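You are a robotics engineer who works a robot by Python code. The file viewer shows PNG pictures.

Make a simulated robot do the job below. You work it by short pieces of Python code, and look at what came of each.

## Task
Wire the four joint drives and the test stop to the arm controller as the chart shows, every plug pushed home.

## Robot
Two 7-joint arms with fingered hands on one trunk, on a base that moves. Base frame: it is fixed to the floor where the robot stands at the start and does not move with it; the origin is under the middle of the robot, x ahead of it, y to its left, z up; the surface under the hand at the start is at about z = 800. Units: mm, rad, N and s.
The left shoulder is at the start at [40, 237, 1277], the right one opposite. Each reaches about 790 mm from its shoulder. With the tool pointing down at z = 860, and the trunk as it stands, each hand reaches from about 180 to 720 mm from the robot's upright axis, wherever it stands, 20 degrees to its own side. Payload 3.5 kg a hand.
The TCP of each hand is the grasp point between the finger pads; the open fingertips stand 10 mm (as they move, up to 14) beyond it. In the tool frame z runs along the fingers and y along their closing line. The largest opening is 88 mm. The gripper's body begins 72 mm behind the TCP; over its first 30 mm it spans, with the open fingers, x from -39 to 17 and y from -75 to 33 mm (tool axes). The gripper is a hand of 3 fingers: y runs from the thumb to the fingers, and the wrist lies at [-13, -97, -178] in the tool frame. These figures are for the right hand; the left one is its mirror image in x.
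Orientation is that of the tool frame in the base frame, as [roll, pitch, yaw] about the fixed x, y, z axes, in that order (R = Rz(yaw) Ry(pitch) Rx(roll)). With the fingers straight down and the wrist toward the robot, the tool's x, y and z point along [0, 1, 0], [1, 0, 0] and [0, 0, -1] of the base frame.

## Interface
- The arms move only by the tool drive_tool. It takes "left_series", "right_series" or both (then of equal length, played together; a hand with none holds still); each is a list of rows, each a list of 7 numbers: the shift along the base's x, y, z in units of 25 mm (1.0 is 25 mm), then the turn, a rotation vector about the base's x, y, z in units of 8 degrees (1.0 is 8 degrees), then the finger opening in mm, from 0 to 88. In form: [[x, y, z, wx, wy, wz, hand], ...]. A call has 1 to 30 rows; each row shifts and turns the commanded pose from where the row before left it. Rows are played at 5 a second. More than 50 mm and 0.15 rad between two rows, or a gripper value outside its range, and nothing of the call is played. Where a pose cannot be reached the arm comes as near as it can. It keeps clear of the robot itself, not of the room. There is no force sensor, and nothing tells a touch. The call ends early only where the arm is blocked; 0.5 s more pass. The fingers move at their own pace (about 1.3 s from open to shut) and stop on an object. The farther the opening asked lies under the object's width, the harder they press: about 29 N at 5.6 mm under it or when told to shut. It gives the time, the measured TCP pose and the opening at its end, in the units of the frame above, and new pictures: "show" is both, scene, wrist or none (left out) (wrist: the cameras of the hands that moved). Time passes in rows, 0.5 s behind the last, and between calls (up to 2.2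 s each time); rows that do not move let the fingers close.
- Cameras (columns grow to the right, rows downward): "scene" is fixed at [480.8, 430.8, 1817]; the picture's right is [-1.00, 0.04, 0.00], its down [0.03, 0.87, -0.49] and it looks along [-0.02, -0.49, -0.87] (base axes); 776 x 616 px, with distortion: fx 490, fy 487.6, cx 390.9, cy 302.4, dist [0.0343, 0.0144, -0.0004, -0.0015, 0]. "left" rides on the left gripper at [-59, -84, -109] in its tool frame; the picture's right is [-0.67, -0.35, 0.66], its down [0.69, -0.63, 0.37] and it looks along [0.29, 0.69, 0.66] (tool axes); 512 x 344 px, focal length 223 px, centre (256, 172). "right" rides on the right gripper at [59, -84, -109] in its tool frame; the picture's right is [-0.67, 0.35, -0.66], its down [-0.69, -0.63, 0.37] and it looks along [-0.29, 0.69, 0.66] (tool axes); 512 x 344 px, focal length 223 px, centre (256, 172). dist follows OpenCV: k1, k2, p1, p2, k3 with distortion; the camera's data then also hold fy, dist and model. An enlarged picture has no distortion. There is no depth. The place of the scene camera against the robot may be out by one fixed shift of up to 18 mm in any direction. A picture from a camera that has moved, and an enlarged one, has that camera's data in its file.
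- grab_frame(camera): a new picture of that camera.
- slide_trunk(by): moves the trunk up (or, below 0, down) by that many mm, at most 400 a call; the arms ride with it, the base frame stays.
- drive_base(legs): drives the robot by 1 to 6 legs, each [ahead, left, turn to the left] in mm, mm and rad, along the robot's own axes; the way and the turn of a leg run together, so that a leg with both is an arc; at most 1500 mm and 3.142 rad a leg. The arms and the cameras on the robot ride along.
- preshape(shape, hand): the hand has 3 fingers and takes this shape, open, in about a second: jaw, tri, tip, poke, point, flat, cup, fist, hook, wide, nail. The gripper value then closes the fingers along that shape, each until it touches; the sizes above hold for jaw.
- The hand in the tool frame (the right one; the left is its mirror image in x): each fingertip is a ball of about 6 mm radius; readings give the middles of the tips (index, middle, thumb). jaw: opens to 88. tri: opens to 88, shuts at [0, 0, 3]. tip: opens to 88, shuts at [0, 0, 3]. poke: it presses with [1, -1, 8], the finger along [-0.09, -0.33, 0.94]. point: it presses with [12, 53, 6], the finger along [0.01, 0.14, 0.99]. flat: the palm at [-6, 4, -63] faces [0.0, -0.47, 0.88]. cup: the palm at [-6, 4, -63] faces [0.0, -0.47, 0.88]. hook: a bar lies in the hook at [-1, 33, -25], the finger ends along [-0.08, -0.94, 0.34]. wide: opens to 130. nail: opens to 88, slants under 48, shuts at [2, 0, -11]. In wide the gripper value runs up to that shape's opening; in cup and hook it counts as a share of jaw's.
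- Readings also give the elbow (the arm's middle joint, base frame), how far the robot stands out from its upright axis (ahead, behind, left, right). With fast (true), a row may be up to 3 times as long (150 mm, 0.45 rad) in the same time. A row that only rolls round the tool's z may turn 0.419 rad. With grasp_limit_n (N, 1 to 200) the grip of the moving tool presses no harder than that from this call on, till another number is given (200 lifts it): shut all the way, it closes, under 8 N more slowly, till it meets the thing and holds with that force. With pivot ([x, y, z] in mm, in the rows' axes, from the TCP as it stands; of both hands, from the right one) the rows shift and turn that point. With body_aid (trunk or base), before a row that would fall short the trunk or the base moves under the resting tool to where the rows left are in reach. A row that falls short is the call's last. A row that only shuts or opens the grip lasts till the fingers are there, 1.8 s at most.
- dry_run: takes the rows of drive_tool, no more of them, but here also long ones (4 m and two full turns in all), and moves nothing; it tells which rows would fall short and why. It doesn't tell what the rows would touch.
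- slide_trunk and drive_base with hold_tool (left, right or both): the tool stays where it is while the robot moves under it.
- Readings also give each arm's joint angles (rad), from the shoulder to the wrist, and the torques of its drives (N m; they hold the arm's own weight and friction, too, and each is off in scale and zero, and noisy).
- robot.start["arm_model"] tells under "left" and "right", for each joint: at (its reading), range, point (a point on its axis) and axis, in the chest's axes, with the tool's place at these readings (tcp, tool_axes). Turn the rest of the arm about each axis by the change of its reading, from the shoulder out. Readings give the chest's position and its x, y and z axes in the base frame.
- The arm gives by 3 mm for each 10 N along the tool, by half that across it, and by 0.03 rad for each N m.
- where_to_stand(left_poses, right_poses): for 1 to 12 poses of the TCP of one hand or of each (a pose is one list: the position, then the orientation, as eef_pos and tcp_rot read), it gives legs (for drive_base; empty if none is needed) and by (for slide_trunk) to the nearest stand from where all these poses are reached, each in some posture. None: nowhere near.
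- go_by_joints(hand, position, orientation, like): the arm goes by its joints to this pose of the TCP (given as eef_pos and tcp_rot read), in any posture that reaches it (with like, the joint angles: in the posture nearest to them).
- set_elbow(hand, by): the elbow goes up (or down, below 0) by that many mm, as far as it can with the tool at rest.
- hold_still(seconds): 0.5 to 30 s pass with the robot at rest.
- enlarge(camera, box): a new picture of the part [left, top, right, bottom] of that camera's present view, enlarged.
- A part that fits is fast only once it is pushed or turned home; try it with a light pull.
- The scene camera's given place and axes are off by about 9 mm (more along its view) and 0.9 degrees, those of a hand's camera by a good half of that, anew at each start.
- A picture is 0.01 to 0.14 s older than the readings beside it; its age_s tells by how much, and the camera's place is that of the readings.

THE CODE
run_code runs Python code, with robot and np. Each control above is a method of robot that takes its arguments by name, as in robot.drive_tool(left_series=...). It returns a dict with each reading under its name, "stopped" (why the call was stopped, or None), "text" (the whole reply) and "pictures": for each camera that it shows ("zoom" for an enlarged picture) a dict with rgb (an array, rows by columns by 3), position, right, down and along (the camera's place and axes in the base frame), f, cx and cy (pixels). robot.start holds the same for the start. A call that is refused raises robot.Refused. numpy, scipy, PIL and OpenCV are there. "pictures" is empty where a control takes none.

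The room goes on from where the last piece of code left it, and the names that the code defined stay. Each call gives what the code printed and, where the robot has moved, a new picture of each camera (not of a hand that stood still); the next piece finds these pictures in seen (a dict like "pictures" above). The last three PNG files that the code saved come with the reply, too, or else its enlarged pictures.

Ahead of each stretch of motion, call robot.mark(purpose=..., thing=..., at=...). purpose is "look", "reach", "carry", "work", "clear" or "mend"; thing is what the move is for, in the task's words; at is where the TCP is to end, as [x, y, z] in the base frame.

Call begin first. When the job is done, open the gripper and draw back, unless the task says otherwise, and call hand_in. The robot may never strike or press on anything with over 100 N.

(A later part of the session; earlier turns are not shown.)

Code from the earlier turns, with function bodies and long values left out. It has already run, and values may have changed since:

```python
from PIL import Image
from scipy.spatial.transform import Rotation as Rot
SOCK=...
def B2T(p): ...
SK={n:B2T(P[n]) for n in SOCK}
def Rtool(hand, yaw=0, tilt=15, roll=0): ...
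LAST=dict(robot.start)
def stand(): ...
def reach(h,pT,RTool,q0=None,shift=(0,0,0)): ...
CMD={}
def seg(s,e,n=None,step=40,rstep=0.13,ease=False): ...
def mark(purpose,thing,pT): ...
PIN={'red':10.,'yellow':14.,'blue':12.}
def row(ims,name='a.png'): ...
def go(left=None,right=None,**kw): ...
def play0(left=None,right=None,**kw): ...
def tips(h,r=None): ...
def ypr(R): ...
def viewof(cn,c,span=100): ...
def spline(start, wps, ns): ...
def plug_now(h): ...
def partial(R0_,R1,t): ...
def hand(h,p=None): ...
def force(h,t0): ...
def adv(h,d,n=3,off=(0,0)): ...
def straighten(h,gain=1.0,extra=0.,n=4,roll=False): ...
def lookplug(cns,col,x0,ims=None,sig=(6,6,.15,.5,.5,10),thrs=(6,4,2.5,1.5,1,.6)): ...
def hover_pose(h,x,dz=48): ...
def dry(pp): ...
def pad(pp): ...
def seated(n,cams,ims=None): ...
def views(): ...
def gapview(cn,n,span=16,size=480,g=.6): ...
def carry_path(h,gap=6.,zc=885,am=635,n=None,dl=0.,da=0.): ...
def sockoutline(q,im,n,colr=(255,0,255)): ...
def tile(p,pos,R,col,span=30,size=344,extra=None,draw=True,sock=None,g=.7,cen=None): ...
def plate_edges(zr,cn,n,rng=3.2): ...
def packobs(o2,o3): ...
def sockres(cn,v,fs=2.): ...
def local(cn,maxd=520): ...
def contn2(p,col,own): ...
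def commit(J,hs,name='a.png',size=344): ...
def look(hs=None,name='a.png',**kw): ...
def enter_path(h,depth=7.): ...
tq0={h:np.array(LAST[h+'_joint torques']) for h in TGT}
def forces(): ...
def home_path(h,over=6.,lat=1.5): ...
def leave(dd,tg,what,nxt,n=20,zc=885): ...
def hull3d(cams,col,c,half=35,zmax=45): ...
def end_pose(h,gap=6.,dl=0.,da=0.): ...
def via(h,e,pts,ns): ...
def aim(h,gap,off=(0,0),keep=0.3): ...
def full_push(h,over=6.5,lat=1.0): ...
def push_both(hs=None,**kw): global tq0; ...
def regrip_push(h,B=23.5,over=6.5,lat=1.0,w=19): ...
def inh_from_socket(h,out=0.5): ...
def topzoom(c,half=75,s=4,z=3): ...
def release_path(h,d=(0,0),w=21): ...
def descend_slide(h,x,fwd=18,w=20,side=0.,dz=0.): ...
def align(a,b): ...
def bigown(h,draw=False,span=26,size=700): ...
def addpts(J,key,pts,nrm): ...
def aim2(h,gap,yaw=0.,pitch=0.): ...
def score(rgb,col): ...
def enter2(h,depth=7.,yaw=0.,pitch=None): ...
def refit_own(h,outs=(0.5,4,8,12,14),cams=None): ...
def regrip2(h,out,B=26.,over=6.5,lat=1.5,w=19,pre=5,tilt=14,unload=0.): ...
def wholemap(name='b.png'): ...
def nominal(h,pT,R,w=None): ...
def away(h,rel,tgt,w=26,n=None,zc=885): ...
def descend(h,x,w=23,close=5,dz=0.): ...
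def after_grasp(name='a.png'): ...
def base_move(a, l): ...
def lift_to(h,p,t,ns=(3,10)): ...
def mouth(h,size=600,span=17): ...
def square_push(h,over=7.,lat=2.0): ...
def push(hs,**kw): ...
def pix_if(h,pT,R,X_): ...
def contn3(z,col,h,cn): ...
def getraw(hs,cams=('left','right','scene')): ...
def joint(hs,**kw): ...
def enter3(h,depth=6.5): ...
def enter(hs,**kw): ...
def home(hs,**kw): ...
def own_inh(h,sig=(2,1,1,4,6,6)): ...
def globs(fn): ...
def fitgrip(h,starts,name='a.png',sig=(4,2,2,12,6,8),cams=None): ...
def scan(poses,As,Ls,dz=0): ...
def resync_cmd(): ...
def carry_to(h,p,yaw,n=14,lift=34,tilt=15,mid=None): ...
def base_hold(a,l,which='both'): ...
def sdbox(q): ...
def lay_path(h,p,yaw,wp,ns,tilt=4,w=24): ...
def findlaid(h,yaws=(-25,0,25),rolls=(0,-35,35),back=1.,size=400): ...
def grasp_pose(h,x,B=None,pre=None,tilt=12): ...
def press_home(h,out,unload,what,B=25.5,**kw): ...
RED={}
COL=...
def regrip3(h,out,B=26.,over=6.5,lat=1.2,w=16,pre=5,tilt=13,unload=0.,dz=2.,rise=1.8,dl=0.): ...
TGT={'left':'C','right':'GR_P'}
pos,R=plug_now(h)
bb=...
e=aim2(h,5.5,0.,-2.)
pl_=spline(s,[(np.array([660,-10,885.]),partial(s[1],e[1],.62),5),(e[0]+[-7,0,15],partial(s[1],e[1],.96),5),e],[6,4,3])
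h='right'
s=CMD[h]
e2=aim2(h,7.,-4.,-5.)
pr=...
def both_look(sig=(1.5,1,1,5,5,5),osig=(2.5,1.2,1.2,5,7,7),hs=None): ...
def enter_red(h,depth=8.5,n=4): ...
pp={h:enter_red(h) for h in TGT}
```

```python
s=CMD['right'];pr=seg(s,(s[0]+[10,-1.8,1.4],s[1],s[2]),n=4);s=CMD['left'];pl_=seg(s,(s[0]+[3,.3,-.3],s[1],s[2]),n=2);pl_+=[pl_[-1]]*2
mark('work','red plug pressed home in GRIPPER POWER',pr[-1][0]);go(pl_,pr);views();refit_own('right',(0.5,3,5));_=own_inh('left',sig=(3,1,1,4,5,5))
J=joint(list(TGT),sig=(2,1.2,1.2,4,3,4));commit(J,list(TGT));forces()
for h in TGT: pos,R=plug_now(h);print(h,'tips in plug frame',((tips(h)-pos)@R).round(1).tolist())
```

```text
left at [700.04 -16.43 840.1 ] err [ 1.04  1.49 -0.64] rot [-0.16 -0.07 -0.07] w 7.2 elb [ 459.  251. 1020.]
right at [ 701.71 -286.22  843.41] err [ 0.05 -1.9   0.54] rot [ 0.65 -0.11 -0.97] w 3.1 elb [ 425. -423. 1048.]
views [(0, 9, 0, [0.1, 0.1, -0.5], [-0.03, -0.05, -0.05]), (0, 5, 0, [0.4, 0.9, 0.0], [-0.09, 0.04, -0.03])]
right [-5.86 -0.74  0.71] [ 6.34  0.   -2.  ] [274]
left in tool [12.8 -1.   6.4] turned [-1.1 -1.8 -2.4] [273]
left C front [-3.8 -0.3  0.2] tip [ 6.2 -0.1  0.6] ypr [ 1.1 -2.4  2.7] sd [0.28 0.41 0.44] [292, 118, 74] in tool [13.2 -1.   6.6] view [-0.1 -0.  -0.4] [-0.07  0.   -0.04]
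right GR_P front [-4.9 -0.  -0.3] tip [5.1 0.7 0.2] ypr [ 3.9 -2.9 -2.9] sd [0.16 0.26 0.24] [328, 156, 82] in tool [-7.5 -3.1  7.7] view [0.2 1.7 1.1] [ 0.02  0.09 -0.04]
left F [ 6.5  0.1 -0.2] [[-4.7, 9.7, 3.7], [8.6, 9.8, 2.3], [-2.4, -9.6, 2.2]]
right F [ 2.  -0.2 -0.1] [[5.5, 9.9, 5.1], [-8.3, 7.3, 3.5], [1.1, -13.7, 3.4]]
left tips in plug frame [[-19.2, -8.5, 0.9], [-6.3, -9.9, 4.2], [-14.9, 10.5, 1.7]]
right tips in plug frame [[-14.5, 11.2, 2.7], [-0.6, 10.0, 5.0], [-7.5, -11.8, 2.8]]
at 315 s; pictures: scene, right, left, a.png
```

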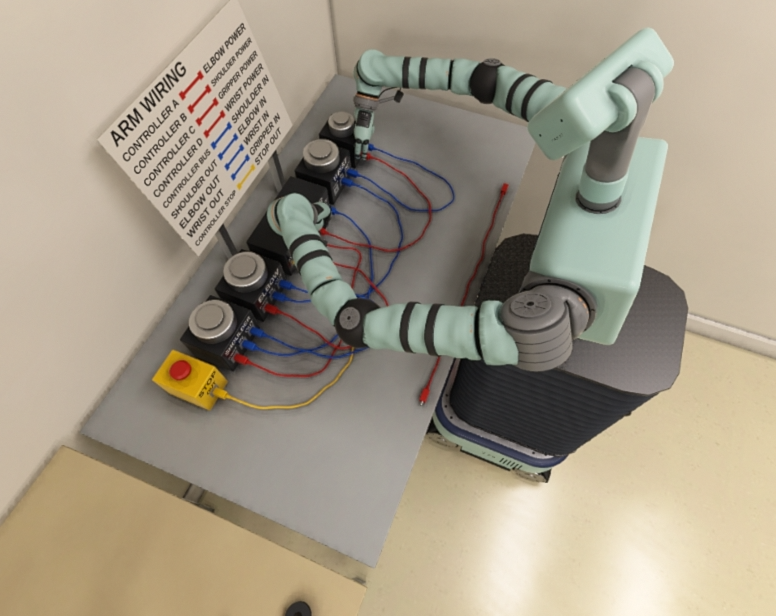

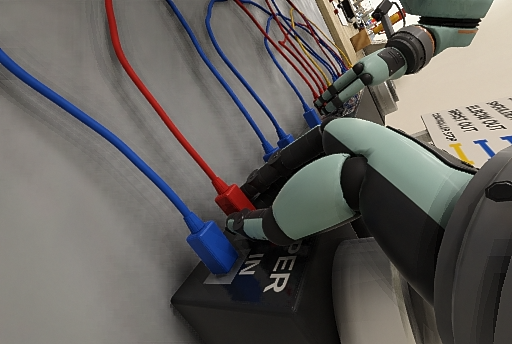

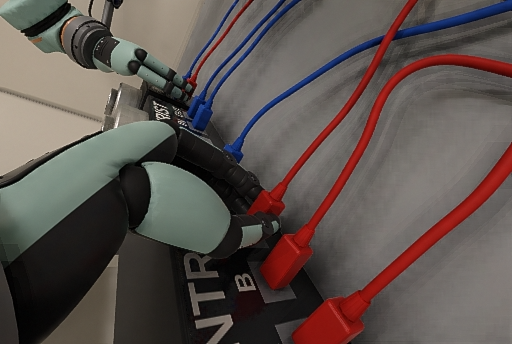

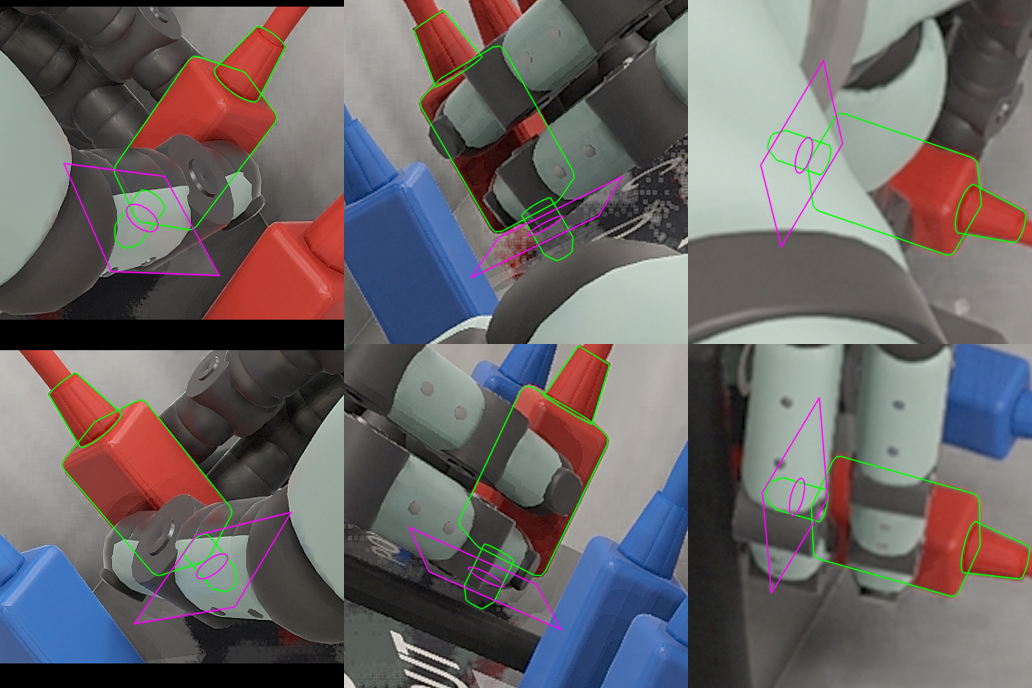

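```python
def press_both(outs,unl,what,over=8.5,B=26.3,w=17,**kw):
    pp={h:regrip3(h,outs[h],unload=unl[h],B=B,over=over,w=w,**kw) for h in outs}
    for h in pp: q=pp[h];pp[h]=q[:9]+seg(q[8],q[-1],n=5)
    if dry(pp):
        mark('work',what,list(pp.values())[0][-1][0]);go(pp.get('left'),pp.get('right'));views();ims=[]
        for h in outs: refit_own(h,(0.5,3,5.5));seated(TGT[h],[h,'left' if h=='right' else 'right'],ims)
        row(ims,'b.png');J=joint(list(outs),sig=(2,1.2,1.2,4,3,4));commit(J,list(outs));forces()
press_both({'left':3.8,'right':4.9},{'left':1.5,'right':0.},'red plugs pressed home in C and GRIPPER POWER',rise=2.,dz=2.2)
```

```text
{'left': [3.8, 0.017, 14.0], 'right': [5.7, 0.05, 14.0]} ['every row is in reach']
left at [694.81 -17.62 840.78] err [-2.78 -0.54  0.16] rot [-0.17  0.09 -0.87] w 6.0 elb [ 453.  260. 1018.]
right at [ 689.89 -287.81  841.14] err [-7.53 -1.23  0.59] rot [ 1.27  0.28 -0.48] w 4.5 elb [ 396. -459. 1041.]
views [(1, 8, 1, [0.5, -0.6, -1.7], [0.29, -0.04, 0.07]), (0, 11, 0, [1.0, 1.4, -0.1], [-0.18, 0.05, -0.02])]
left [-4.29  0.65  2.27] [ 6.57  6.82 -3.28] [216]
C front-sock [-3.13 -0.34  0.92] ypr [ 8.1  6.2 -3.1] sd 0.08 [259, 87]
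right [-0.82 -0.28  0.77] [-1.6   3.52  2.6 ] [124]
GR_P front-sock [-1.63 -0.78  1.36] ypr [-0.1  4.7  2.4] sd 0.1 [153, 120]
left C front [-3.4  0.1  1.4] tip [6.5 1.4 0.4] ypr [ 7.5  6.2 -3.6] sd [0.29 0.31 0.35] [263, 46, 20] in tool [18.9 -3.5  8.2] view [ 0.7 -0.  -1.1] [ 0.39 -0.1   0.06]
right GR_P front [-1.6 -0.9  1.6] tip [ 8.3 -1.   0.8] ypr [-0.5  4.3  2.7] sd [0.16 0.21 0.21] [152, 93, 0] in tool [-22.3  -1.7   9.4] view [ 0.8  1.5 -0.5] [-0.07  0.12 -0.03]
left F [19.9  2.7  4.9] [[-7.0, 10.1, 4.0], [7.2, 10.5, 4.1], [-4.3, -6.6, 0.7]]
right F [14.3 -2.3  0.2] [[4.8, 9.5, 3.5], [-9.3, 10.9, 3.7], [8.0, -6.3, 2.3]]
at 320 s; pictures: scene, right, left, b.png, a.png
```

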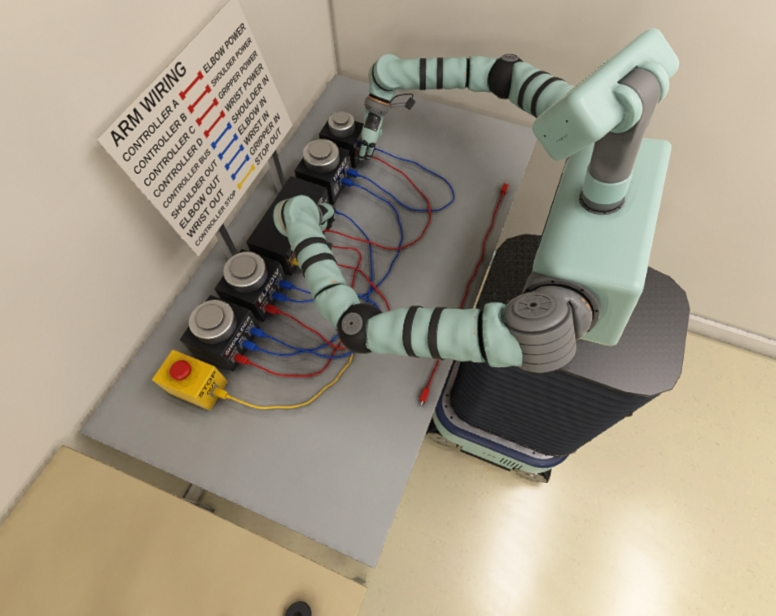

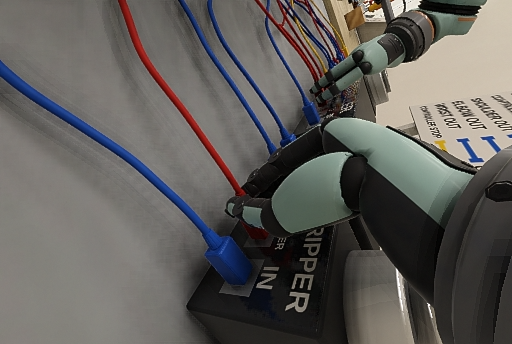

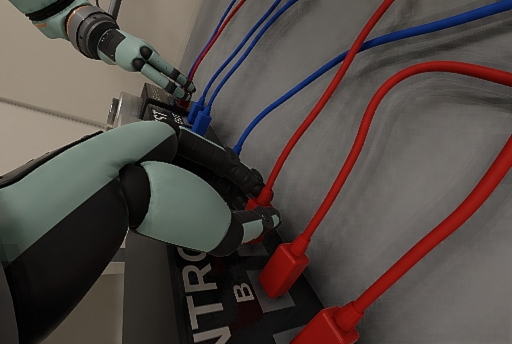

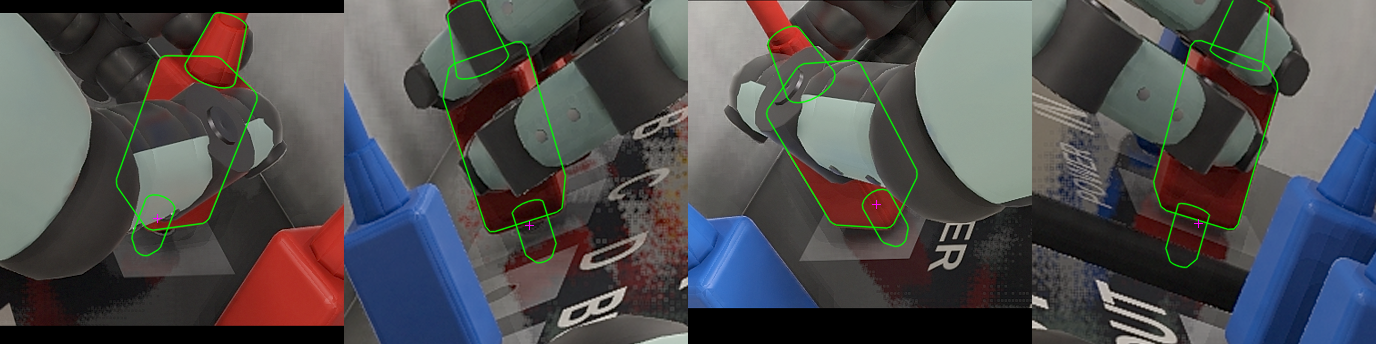

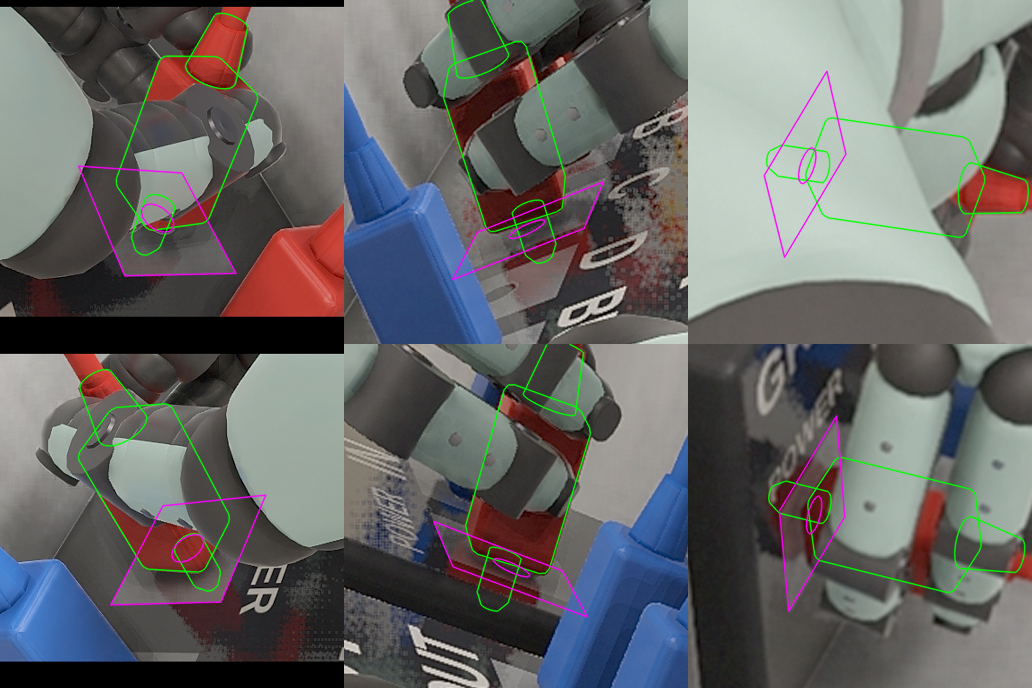

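```python
go(adv('left',.3,n=3,off=(3.3,-3.3)),adv('right',0.,n=3,off=(0,-2.7)));views();ims=[]
for h in TGT: refit_own(h,(0.5,2,3.5));seated(TGT[h],[h,'left' if h=='right' else 'right'],ims)
row(ims,'b.png');J=joint(list(TGT),sig=(2,1.2,1.2,4,3,4));commit(J,list(TGT));forces()
```

```text
left at [694.18 -15.34 838.37] err [-3.7  -1.56  1.05] rot [-0.3   0.04 -0.91] w 5.8 elb [ 451.  264. 1016.]
right at [ 691.71 -289.42  839.18] err [-5.7  -2.85  1.32] rot [ 1.17  0.21 -0.6 ] w 3.9 elb [ 398. -458. 1037.]
views [(1, 7, 1, [0.1, 0.7, -1.4], [0.09, -0.01, 0.08]), (0, 12, 0, [0.8, -0.0, 0.6], [-0.06, 0.07, 0.02])]
left [-1.98 -0.01  1.24] [ 1.49  1.95 -2.57] [160]
C front-sock [-1.13 -0.32  0.42] ypr [ 3.9  0.6 -0.5] sd 0.11 [206, 60]
right [-0.68 -0.58  0.72] [-1.1  -0.27  2.38] [129]
GR_P front-sock [-1.22 -0.93  1.1 ] ypr [0.  0.7 1.4] sd 0.08 [165, 119]
left C front [-1.  -0.2  0.8] tip [8.9 0.4 0.7] ypr [ 3.4  0.2 -3.1] sd [0.26 0.42 0.32] [202, 34, 22] in tool [21.5 -0.4  6.8] view [ 0.2  1.3 -0.8] [ 0.19 -0.07  0.08]
right GR_P front [-1.3 -1.1  1.2] tip [ 8.7 -1.1  1.2] ypr [-0.4  0.3  1.7] sd [0.15 0.2  0.2 ] [164, 83, 0] in tool [-22.4  -1.7   7.5] view [ 0.7 -0.   0.3] [-0.03  0.1   0.02]
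left F [15.2  3.9  0.2] [[-7.0, 10.2, 5.0], [8.9, 12.3, 4.1], [-4.1, -7.0, 2.1]]
right F [17.2 -2.7  0.3] [[5.7, 9.0, 4.0], [-10.3, 11.0, 4.0], [8.0, -6.3, 2.3]]
at 321 s; pictures: scene, left, b.png, a.png
```

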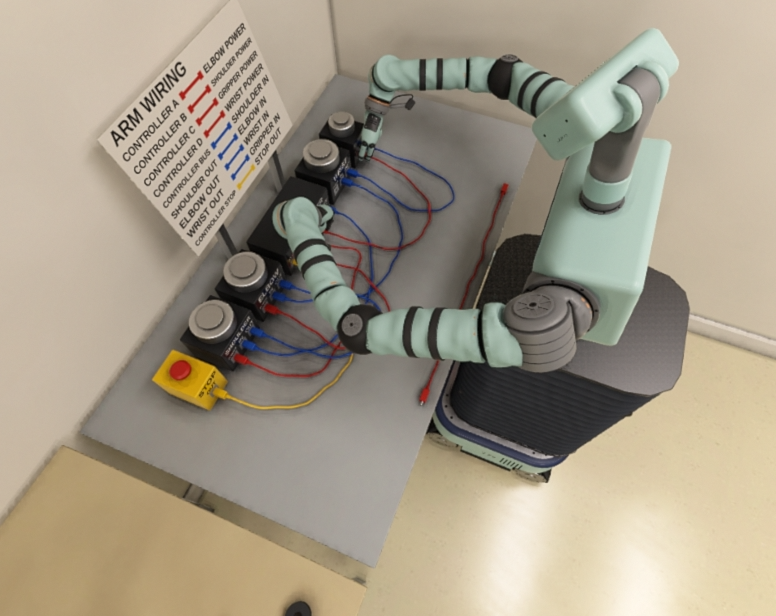

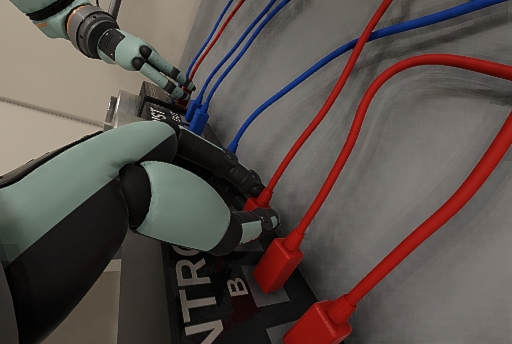

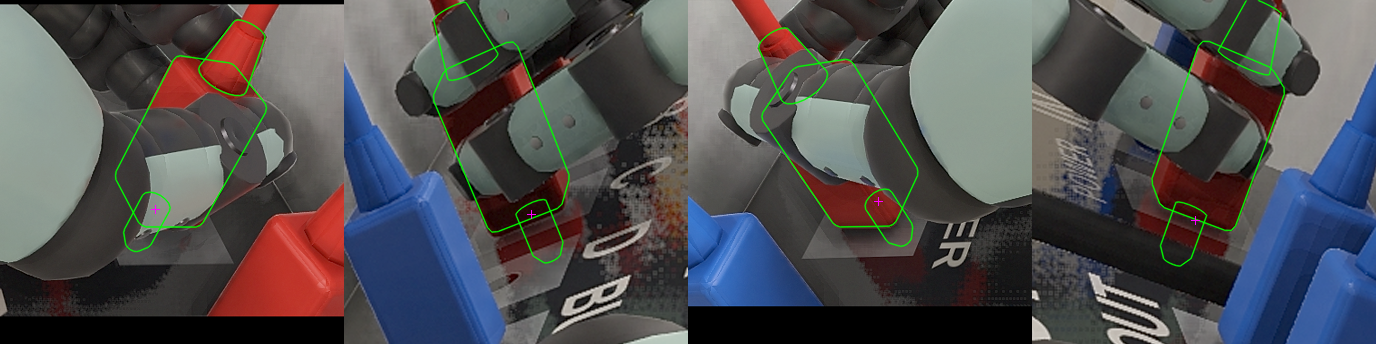

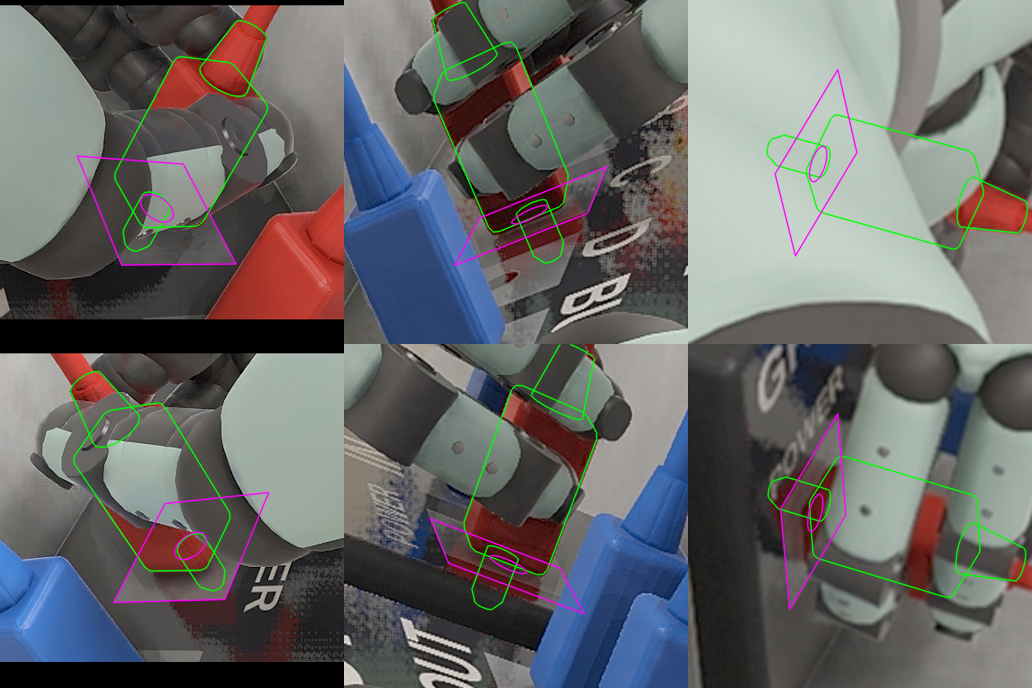

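```python
go(adv('left',1.3,n=2,off=(1.8,-.2)),None);views();ims=[];big=[]
for h in TGT:
    o='left' if h=='right' else 'right';seated(TGT[h],[h],ims);seated(TGT[h],[h,o])
    big.append(np.hstack([tile(viewof(cn,SK[TGT[h]],60),SK[TGT[h]]-[.3,0,0],np.eye(3),'red',span=20,size=480,draw=False,g=.5,cen=SK[TGT[h]]-[3,0,0]) for cn in(h,o,'scene')]))
Image.fromarray(np.vstack(big)).save('a.png');forces()
```

```text
left at [694.78 -11.12 838.18] err [-4.41  0.86  1.07] rot [-0.17  0.   -0.88] w 6.7 elb [ 455.  264. 1014.]
views [(0, 9, 0, [-0.5, -0.5, 0.6], [0.05, 0.02, 0.04]), (0, 10, 0, [0.5, 1.6, -0.6], [-0.16, 0.02, -0.03])]
C front-sock [-0.61 -0.21  0.42] ypr [-0.9  0.5 -2.7] sd 0.37 [190]
C front-sock [-0.39 -0.3   0.38] ypr [-0.4  0.  -2.5] sd 0.1 [191, 68]
GR_P front-sock [-0.14 -0.07  0.13] ypr [-1.3 -0.4  0.3] sd 0.27 [156]
GR_P front-sock [-0.48 -0.36  0.42] ypr [-0.5  0.3  2. ] sd 0.07 [158, 119]
left F [17.   4.8  2.5] [[-7.0, 10.2, 5.0], [8.2, 12.8, 5.5], [-2.4, -7.5, 1.5]]
right F [15.7 -2.2 -0.4] [[4.5, 9.0, 4.5], [-8.6, 10.6, 3.9], [8.3, -6.9, 2.7]]
at 322 s; pictures: scene, a.png
```

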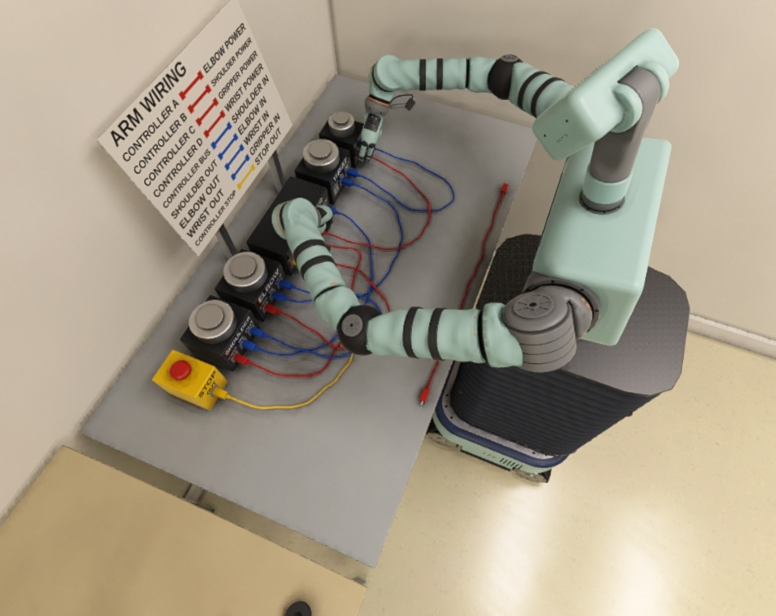

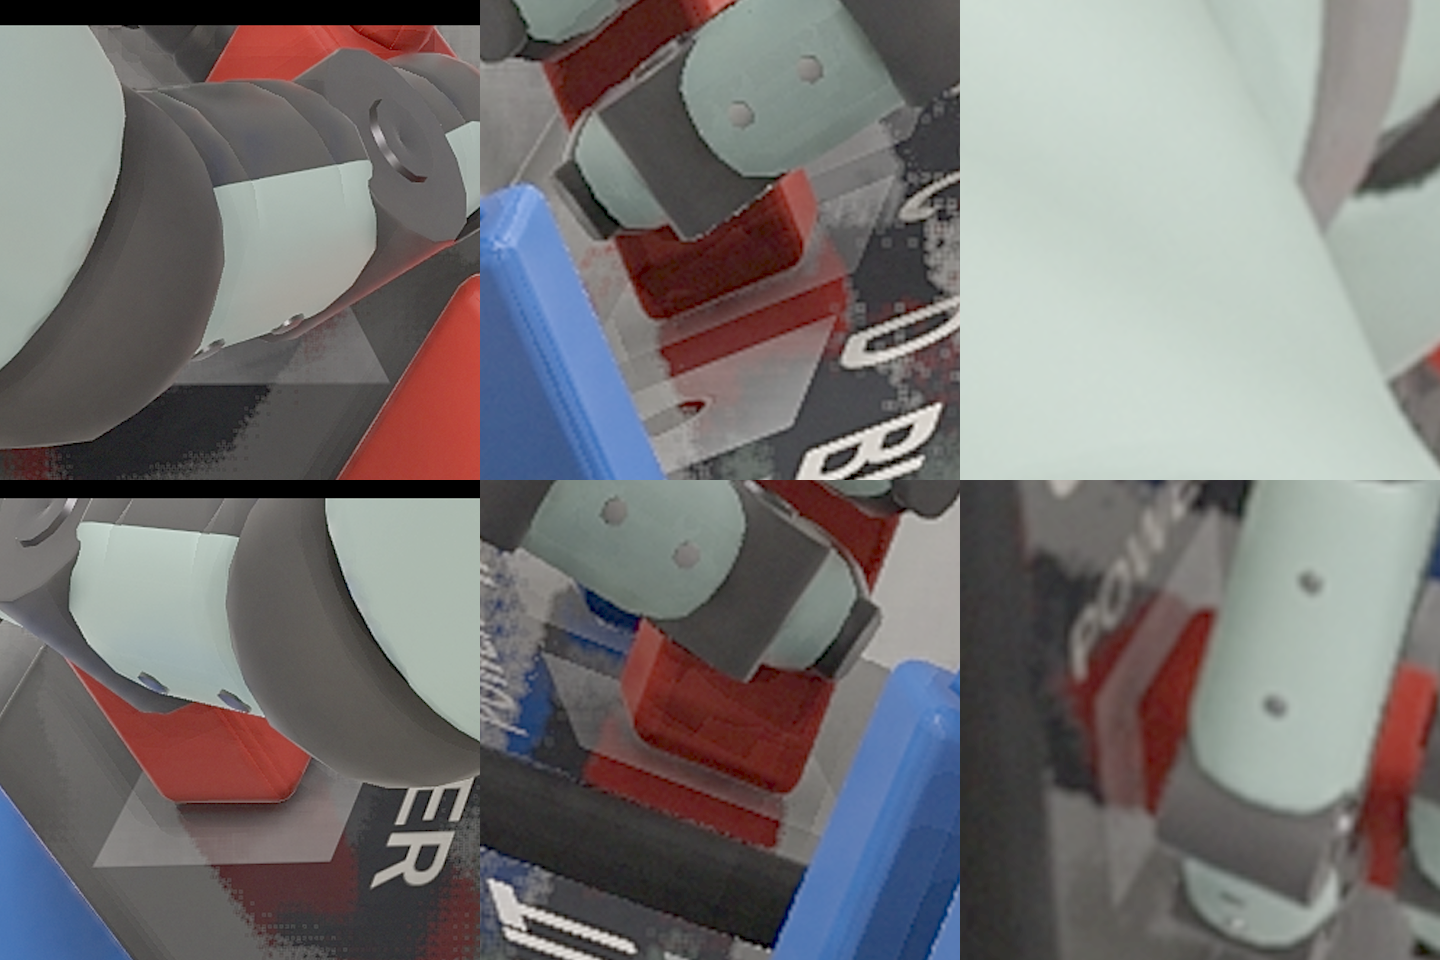

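```python
ims=[]
for n,c in(('B',['left']),('A',['left']),('BUS',['right']),('WR_IN',['left']),('WR_OUT',['left']),('WR_OUT',['right']),('GR_IN',['right']),('SH_P',['scene']),('S_OUT',['scene']),('SH_IN',['scene'])):
    try: seated(n,c,ims)
    except Exception as ex: print(n,ex)
ims+= [np.zeros_like(ims[0])]*(10-len(ims));Image.fromarray(np.vstack([np.hstack(ims[:5]),np.hstack(ims[5:10])])).save('a.png')
```

```text
B front-sock [-1.36  0.24  0.78] ypr [ 3.1 -0.3 -3. ] sd 0.24 [474]
A front-sock [-1.45  0.    0.35] ypr [-0.9  0.4  2.7] sd 0.31 [324]
BUS front-sock [-0.5   0.07  0.18] ypr [ 1.3 -0.2  2.3] sd 0.13 [324]
WR_IN front-sock [-0.19 -0.03  0.27] ypr [ 0.1 -0.2 -3.6] sd 0.16 [226]
WR_OUT front-sock [-0.5  -0.13  0.28] ypr [-1.3 -1.2 -1.4] sd 0.12 [215]
WR_OUT front-sock [-0.93  0.01  0.01] ypr [ 0.3 -0.6 -0. ] sd 0.4 [87]
GR_IN front-sock [-0.72 -0.36  0.19] ypr [-0.2 -0.8 -4.1] sd 0.23 [396]
SH_P front-sock [-0.55  0.08  0.  ] ypr [-0.5 -0.8  7.9] sd 0.26 [214]
S_OUT front-sock [-0.76  0.13 -0.02] ypr [-0.3  0.2 11.2] sd 0.33 [122]
SH_IN front-sock [-0.69 -0.19  0.06] ypr [-0.2  0.2  4.3] sd 0.3 [184]
at 322 s; pictures: a.png
```

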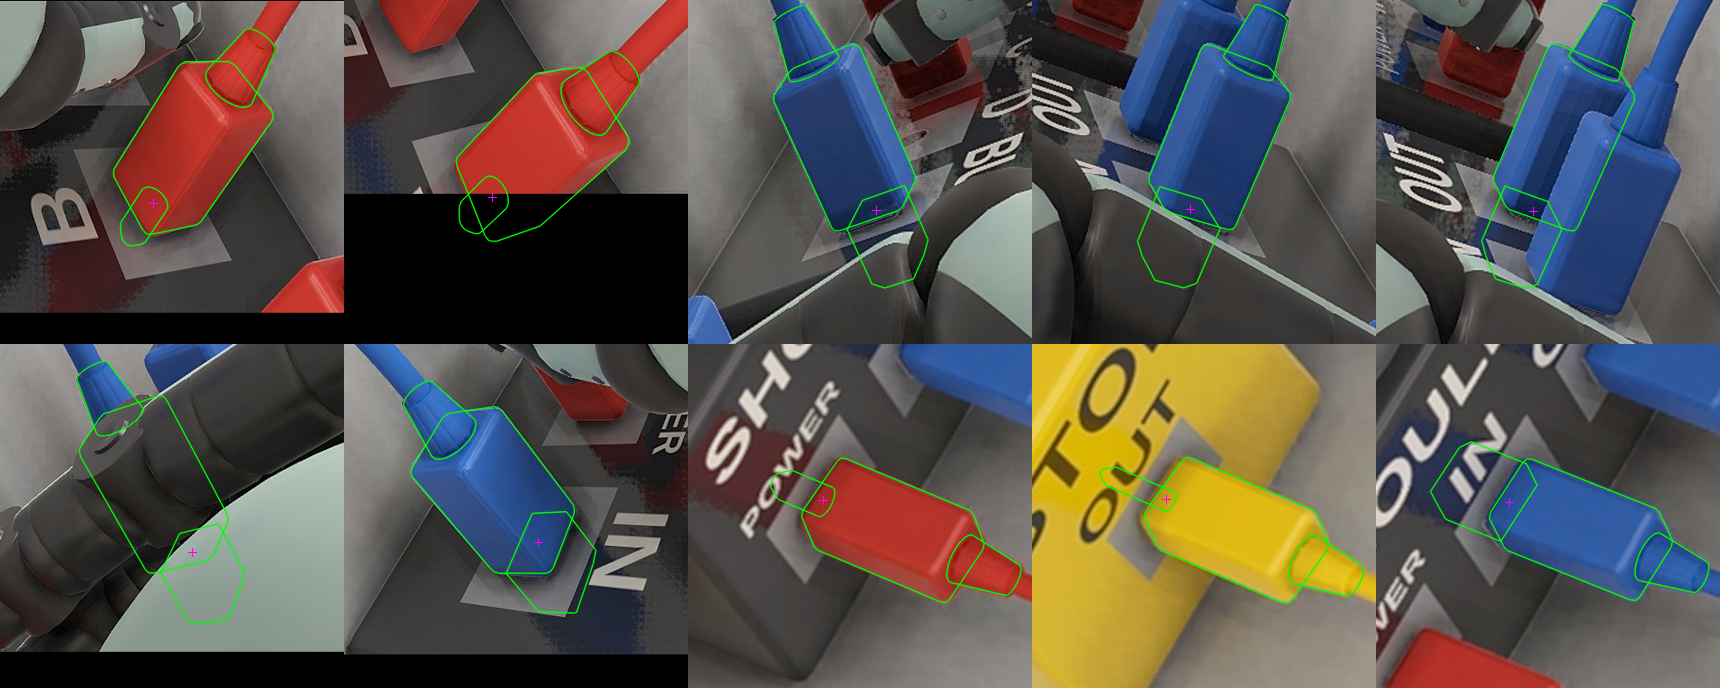

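```python
X={h:RED['R4'][h].copy() for h in('left','right')};s0=stand();sh=np.array([-150-s0[0],10-s0[1],0])
hv={h:hover_pose(h,X[h],52) for h in X};tg={h:(hv[h][0]-sh,hv[h][1]) for h in X};print(tg['left'][0],tg['right'][0])
pp={'left':away('left',release_path('left',(-7.,-1.8),w=18),tg['left'],w=24,n=17),'right':away('right',release_path('right',(-6.,1.),w=18),tg['right'],w=24,n=17)}
print(reach('right',*tg['right'],q0=LAST['right_joint angles']))
if dry(pp):
    mark('clear','red plugs in C and GRIPPER POWER',pp['left'][5][0]);r=play0(pp['left'][:6],pp['right'][:6])
    if not r['stopped']:
        mark('reach','last red lead',hv['left'][0]);r=go(pp['left'][6:],pp['right'][6:]);views();ims=[]
        for n,c in(('C',['scene','left']),('GR_P',['scene','right']),('B',['scene','left']),('A',['scene','left'])): seated(n,c,ims)
        ims+= [np.zeros_like(ims[0])]*(8-len(ims));Image.fromarray(np.vstack([np.hstack(ims[:4]),np.hstack(ims[4:8])])).save('a.png')
```

```text
[559.2  229.16 863.53] [ 560.67 -373.94  863.53]
(array([ 0.7 ,  1.47, -0.72,  2.2 ,  1.13, -1.42,  1.41]), np.float64(0.0), array([ 267., -554., 1088.]))
{'left': [24.4, 0.135, 23.0], 'right': [15.5, 0.133, 23.0]} ['every row is in reach']
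left at [559.99 229.47 864.69] err [2.8  2.01 1.76] rot [ 0.16 -0.43 -0.1 ] w 20.3 elb [ 330.  460. 1071.]
right at [ 561.41 -373.23  863.87] err [-0.26 -2.59  0.35] rot [-0.14 -0.89 -0.74] w 22.5 elb [ 278. -554. 1117.]
views [(0, 10, 0, [-0.0, 0.3, 0.6], [-0.05, 0.01, -0.0]), (0, 6, 0, [-0.5, 0.7, -0.2], [-0.08, -0.06, -0.04])]
C front-sock [ 0.03 -0.15  0.11] ypr [-0.3  0.1  2. ] sd 0.24 [195]
GR_P front-sock [-0.15 -0.25  0.35] ypr [-0.8 -0.2 -1.2] sd 0.12 [177, 308]
B front-sock [-0.92 -0.11  0.08] ypr [-0.7 -0.7 -1.7] sd 0.25 [196]
A front-sock [-0.68 -0.11  0.07] ypr [-0.6 -1.   5.5] sd 0.25 [197]
at 329 s; pictures: scene, right, left, a.png
```

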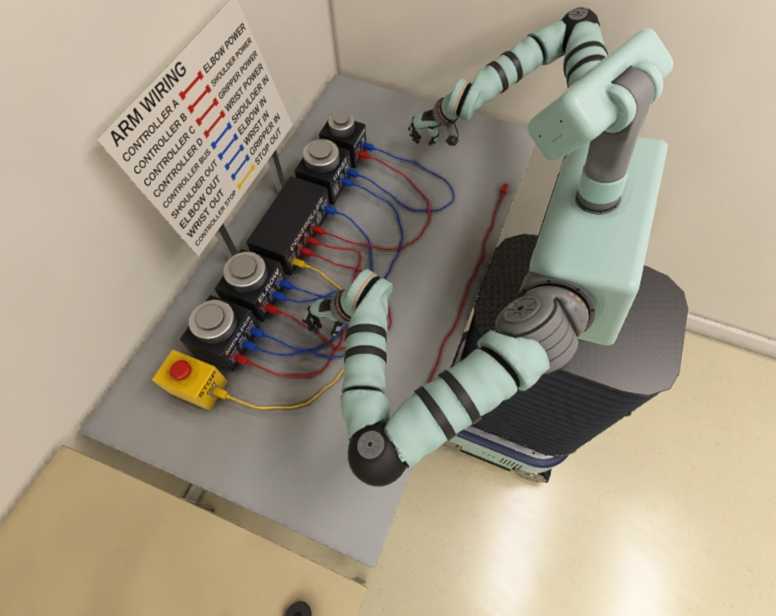

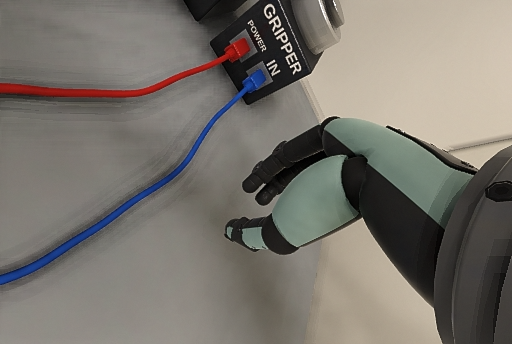

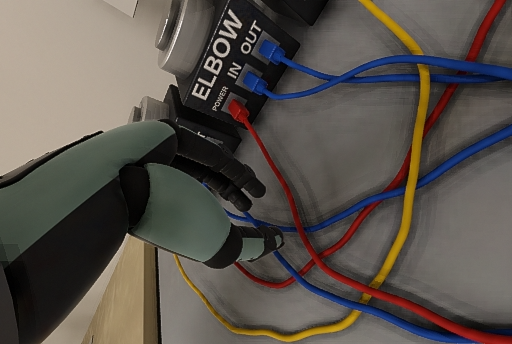

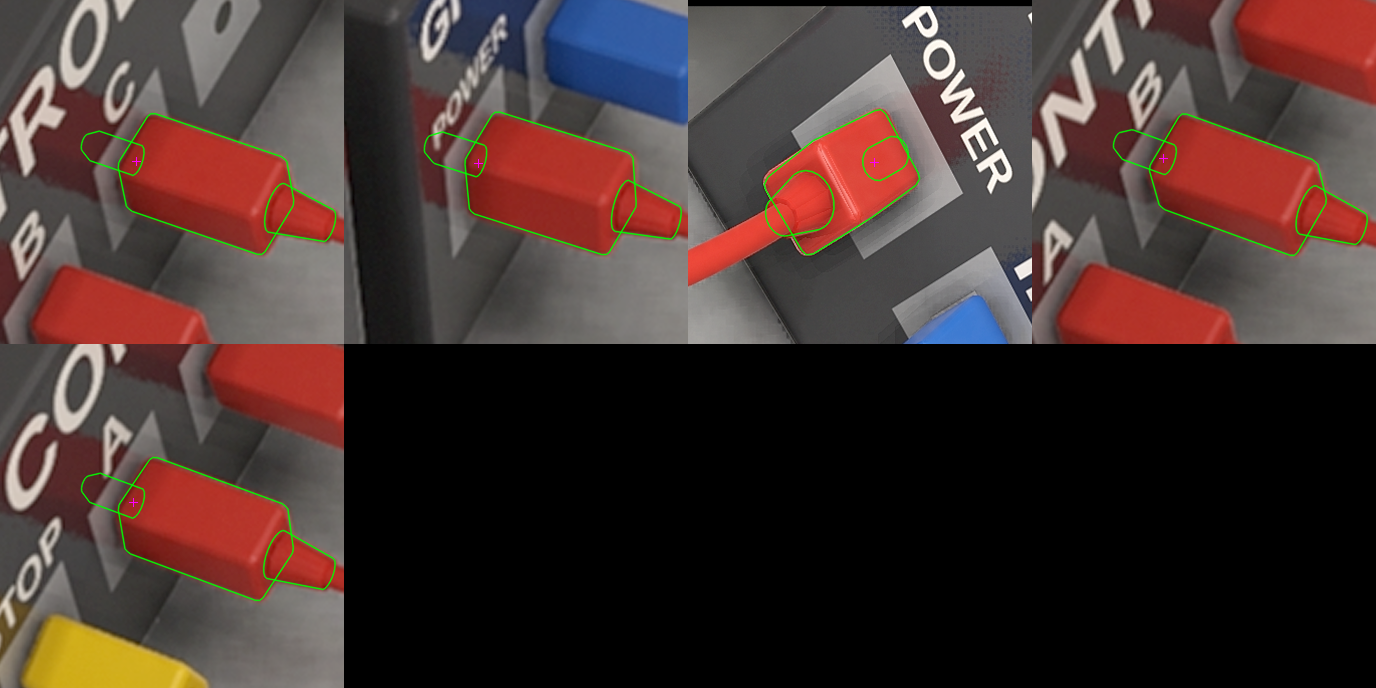

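```python
r=base_move(-150,10);views();resync_cmd();ims=[]
for h in X: X[h]=lookplug([h],'red',X[h],ims);print(h,hand(h)[0],(hand(h)[0]-hover_pose(h,X[h],52)[0]).round(1),B2T(LAST[h+'_elbow']),LAST[h+'_fingertips'])
row(ims)
SURV={};ims=[]
for n in SOCK:
    if n not in('D','WR_P'): seated(n,['scene'],ims)
Image.fromarray(np.vstack([np.hstack(ims[i*4:i*4+4]) for i in range(4)])).save('b.png')
```

```text
stand [-148.33    5.7     0.33] None [array([3. , 5.4, 0.9]), array([-1.2,  1.5, -0.5])]
views [(0, 12, 0, [-0.3, 0.3, -0.1], [-0.05, -0.09, -0.04]), (0, 6, 0, [0.5, 0.6, 0.1], [-0.14, 0.11, 0.1])]
['left'] red [317.66 282.82  90.25] z 6.8 n [347]
left [319.81 267.8  864.24] [2.1 2.5 0.7] [  89.15  494.99 1070.6 ] [[-4.6, 17.3, 4.0], [9.5, 18.5, 4.2], [0.5, -18.1, 3.4]]
['right'] red [ 319.27 -355.39  -89.97] z 6.8 n [343]
right [ 321.65 -335.86  863.35] [ 2.4  2.  -0.2] [  38.01 -515.89 1118.  ] [[5.1, 17.6, 4.3], [-9.1, 18.3, 2.8], [0.2, -17.8, 3.1]]
S_OUT front-sock [-0.82  0.1  -0.01] ypr [-0.3  0.1 11.3] sd 0.33 [122]
SH_P front-sock [-0.53  0.06  0.01] ypr [-0.5 -0.9  7.4] sd 0.26 [214]
SH_IN front-sock [-0.6  -0.21  0.07] ypr [-0.2  0.3  3.8] sd 0.29 [187]
SH_OUT front-sock [-0.6   0.15 -0.04] ypr [-0.3  0.4  3.8] sd 0.28 [183]
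EL_P front-sock [-0.59 -0.07  0.04] ypr [ 0.7 -0.4  9.8] sd 0.26 [205]
EL_IN front-sock [-1.92 -0.35  0.16] ypr [2.8 0.6 4.7] sd 0.28 [191]
EL_OUT front-sock [-0.78 -0.18  0.09] ypr [1.2 0.7 4.2] sd 0.27 [186]
C_STOP front-sock [-0.46 -0.07  0.05] ypr [ -1.4  -1.1 -17.3] sd 0.28 [191]
A front-sock [-0.69 -0.09  0.06] ypr [-0.7 -0.8  7. ] sd 0.26 [193]
B front-sock [-0.78 -0.09  0.07] ypr [-0.6 -0.8 -0.6] sd 0.26 [189]
C front-sock [ 0.02 -0.13  0.1 ] ypr [-0.2 -0.   2.5] sd 0.24 [198]
BUS front-sock [-0.59  0.03 -0.02] ypr [-0.4  0.5  1.7] sd 0.25 [168]
WR_IN front-sock [-0.28 -0.03  0.04] ypr [-0.6  0.2  2.2] sd 0.24 [168]
WR_OUT front-sock [-0.49  0.1  -0.09] ypr [-1.  -0.4  0.8] sd 0.24 [167]
GR_P front-sock [-0.03 -0.09  0.11] ypr [-0.1 -0.2  3.2] sd 0.21 [183]
GR_IN front-sock [-0.31 -0.1   0.07] ypr [-1.  -0.3 -2.4] sd 0.23 [161]
at 331 s; pictures: scene, right, left, a.png, b.png
```

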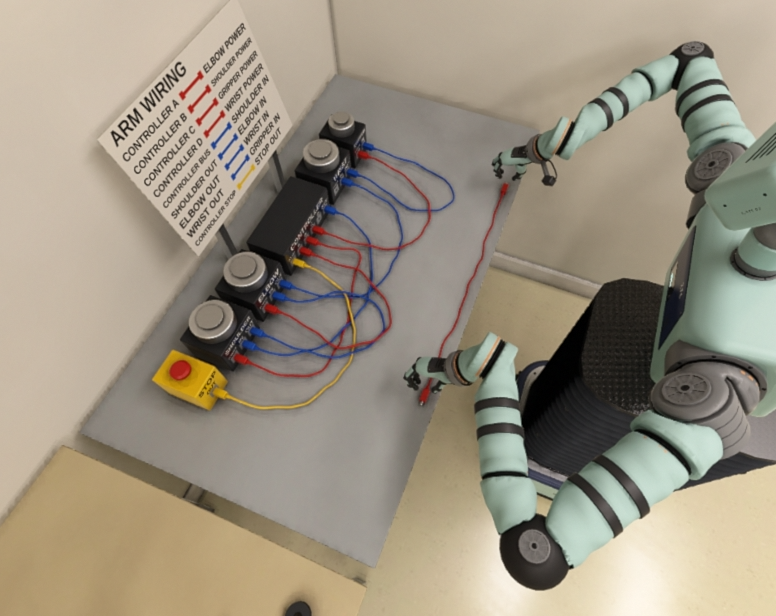

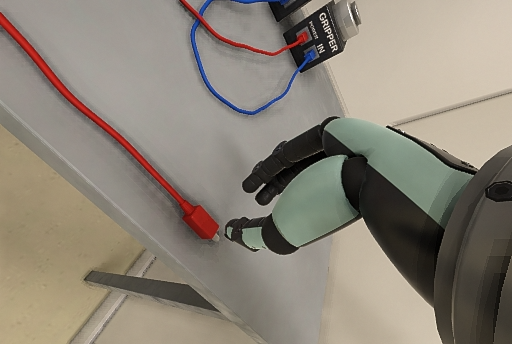

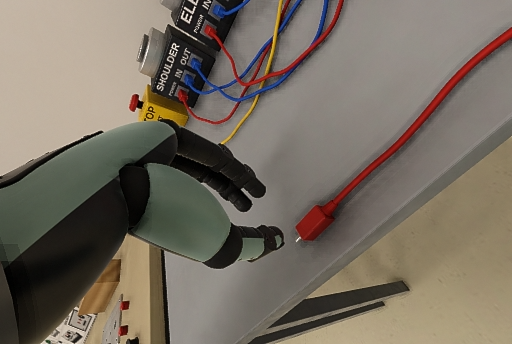

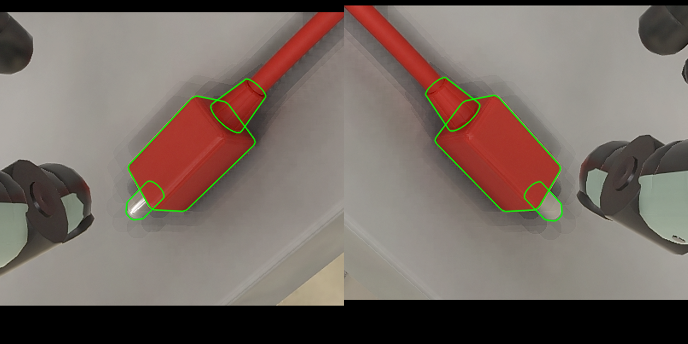

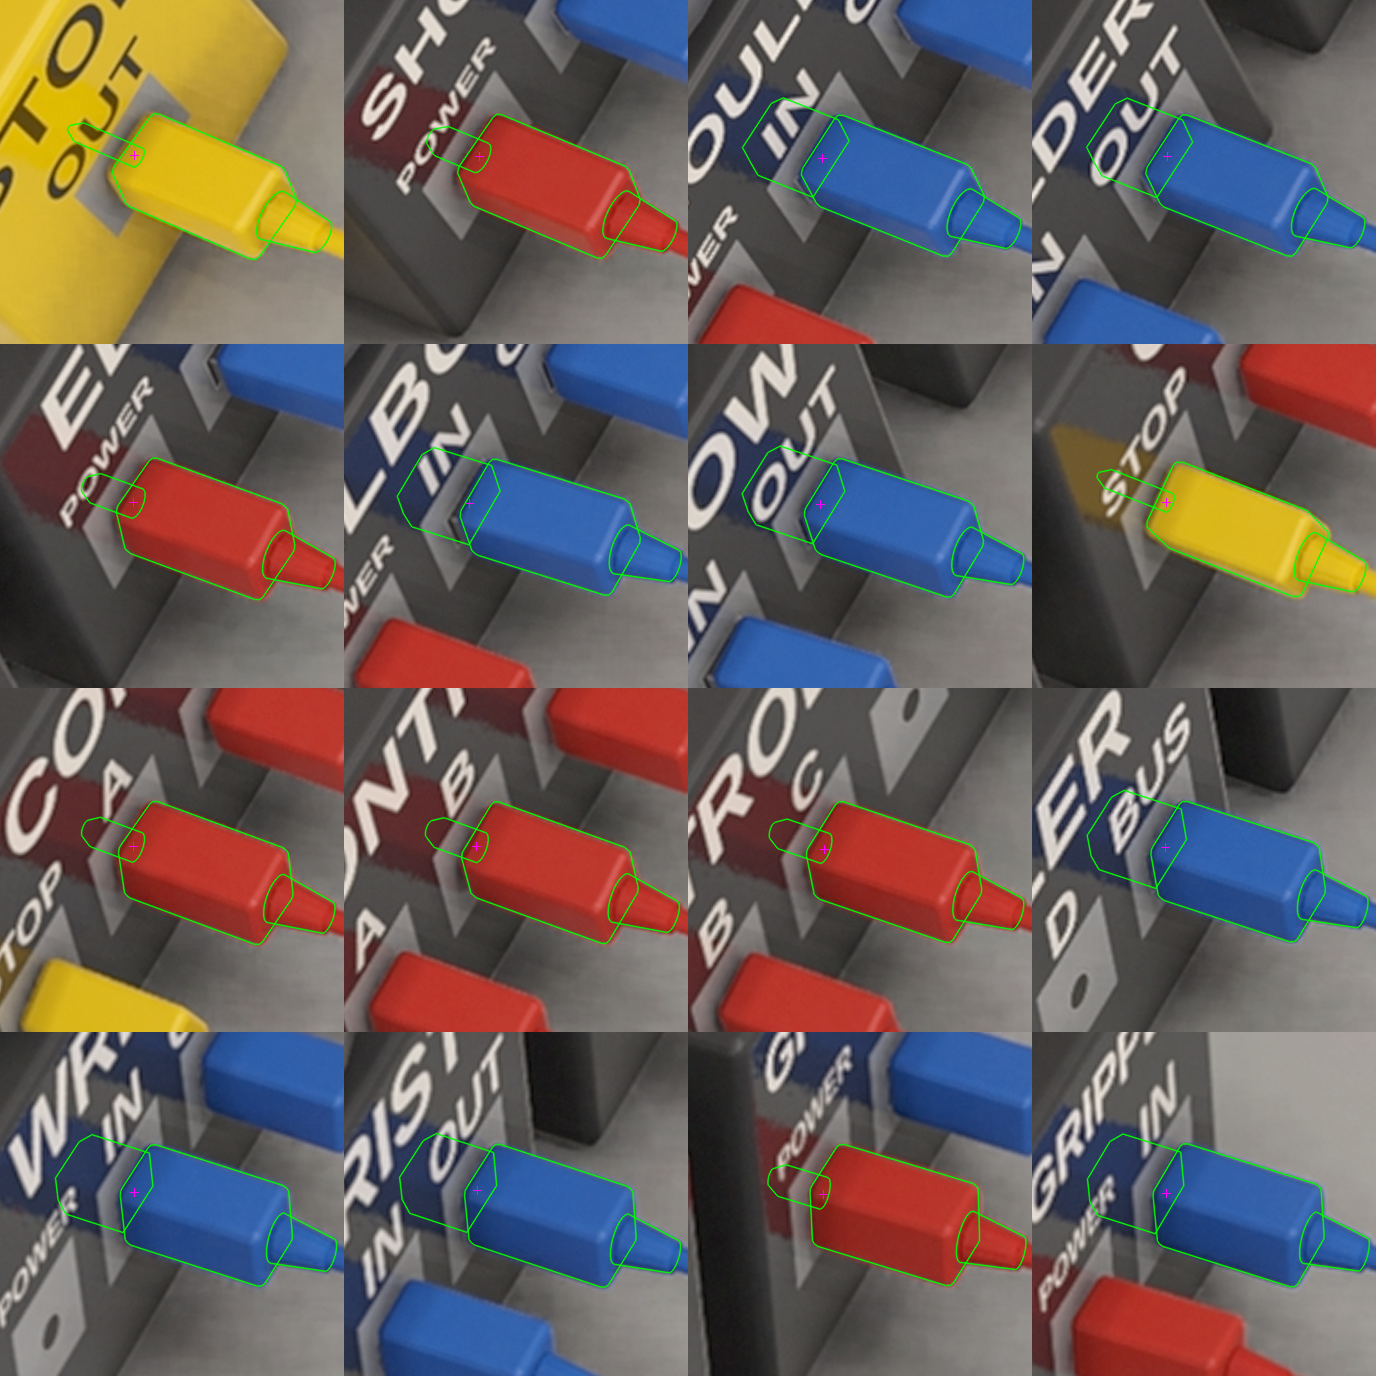

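```python
BACK=16.8;TGT={'left':'D','right':'WR_P'};pp={h:descend(h,X[h],w=24) for h in X}
if dry(pp):
    mark('reach','plugs of the last red lead',pp['left'][-1][0]);go(pp['left'],pp['right']);after_grasp()
```

```text
{'left': [16.1, 0.007, 10.0], 'right': [15.8, 0.006, 10.0]} ['every row is in reach']
left at [319.1  265.13 812.34] err [3.36 0.81 1.41] rot [ 0.11 -0.43  0.1 ] w 10.0 elb [  88.  490. 1042.]
right at [ 319.1  -340.81  810.89] err [-1.16 -5.52 -0.64] rot [-0.24 -0.85 -0.86] w 10.0 elb [  41. -514. 1088.]
views [(0, 9, 0, [0.1, 0.0, 0.1], [-0.01, 0.01, 0.03]), (0, 6, 0, [0.1, -0.2, -0.3], [0.08, 0.04, -0.01])]
left tcp-target [ 1.3 -0.9  0.7] [[-5.2, 10.2, 2.9], [9.2, 10.8, 2.9], [0.4, -10.8, 2.5]] tip heights [ 7.  10.   8.5]
  plug [319.  282.5 808.3] ypr [90.4  1.   0.9] [238] in tool [16.1  0.1  7.5] yaw change 0.1
right tcp-target [ 0.  -1.9 -0.3] [[3.2, 10.6, 3.7], [-8.6, 10.9, 2.0], [0.2, -11.1, 1.6]] tip heights [5.7 9.8 8.3]
  plug [ 318.7 -356.9  808.1] ypr [-89.9  -0.1  -2. ] [229] in tool [-15.4  -0.6   6.5] yaw change 0.1
at 335 s; pictures: scene, right, left, a.png
```

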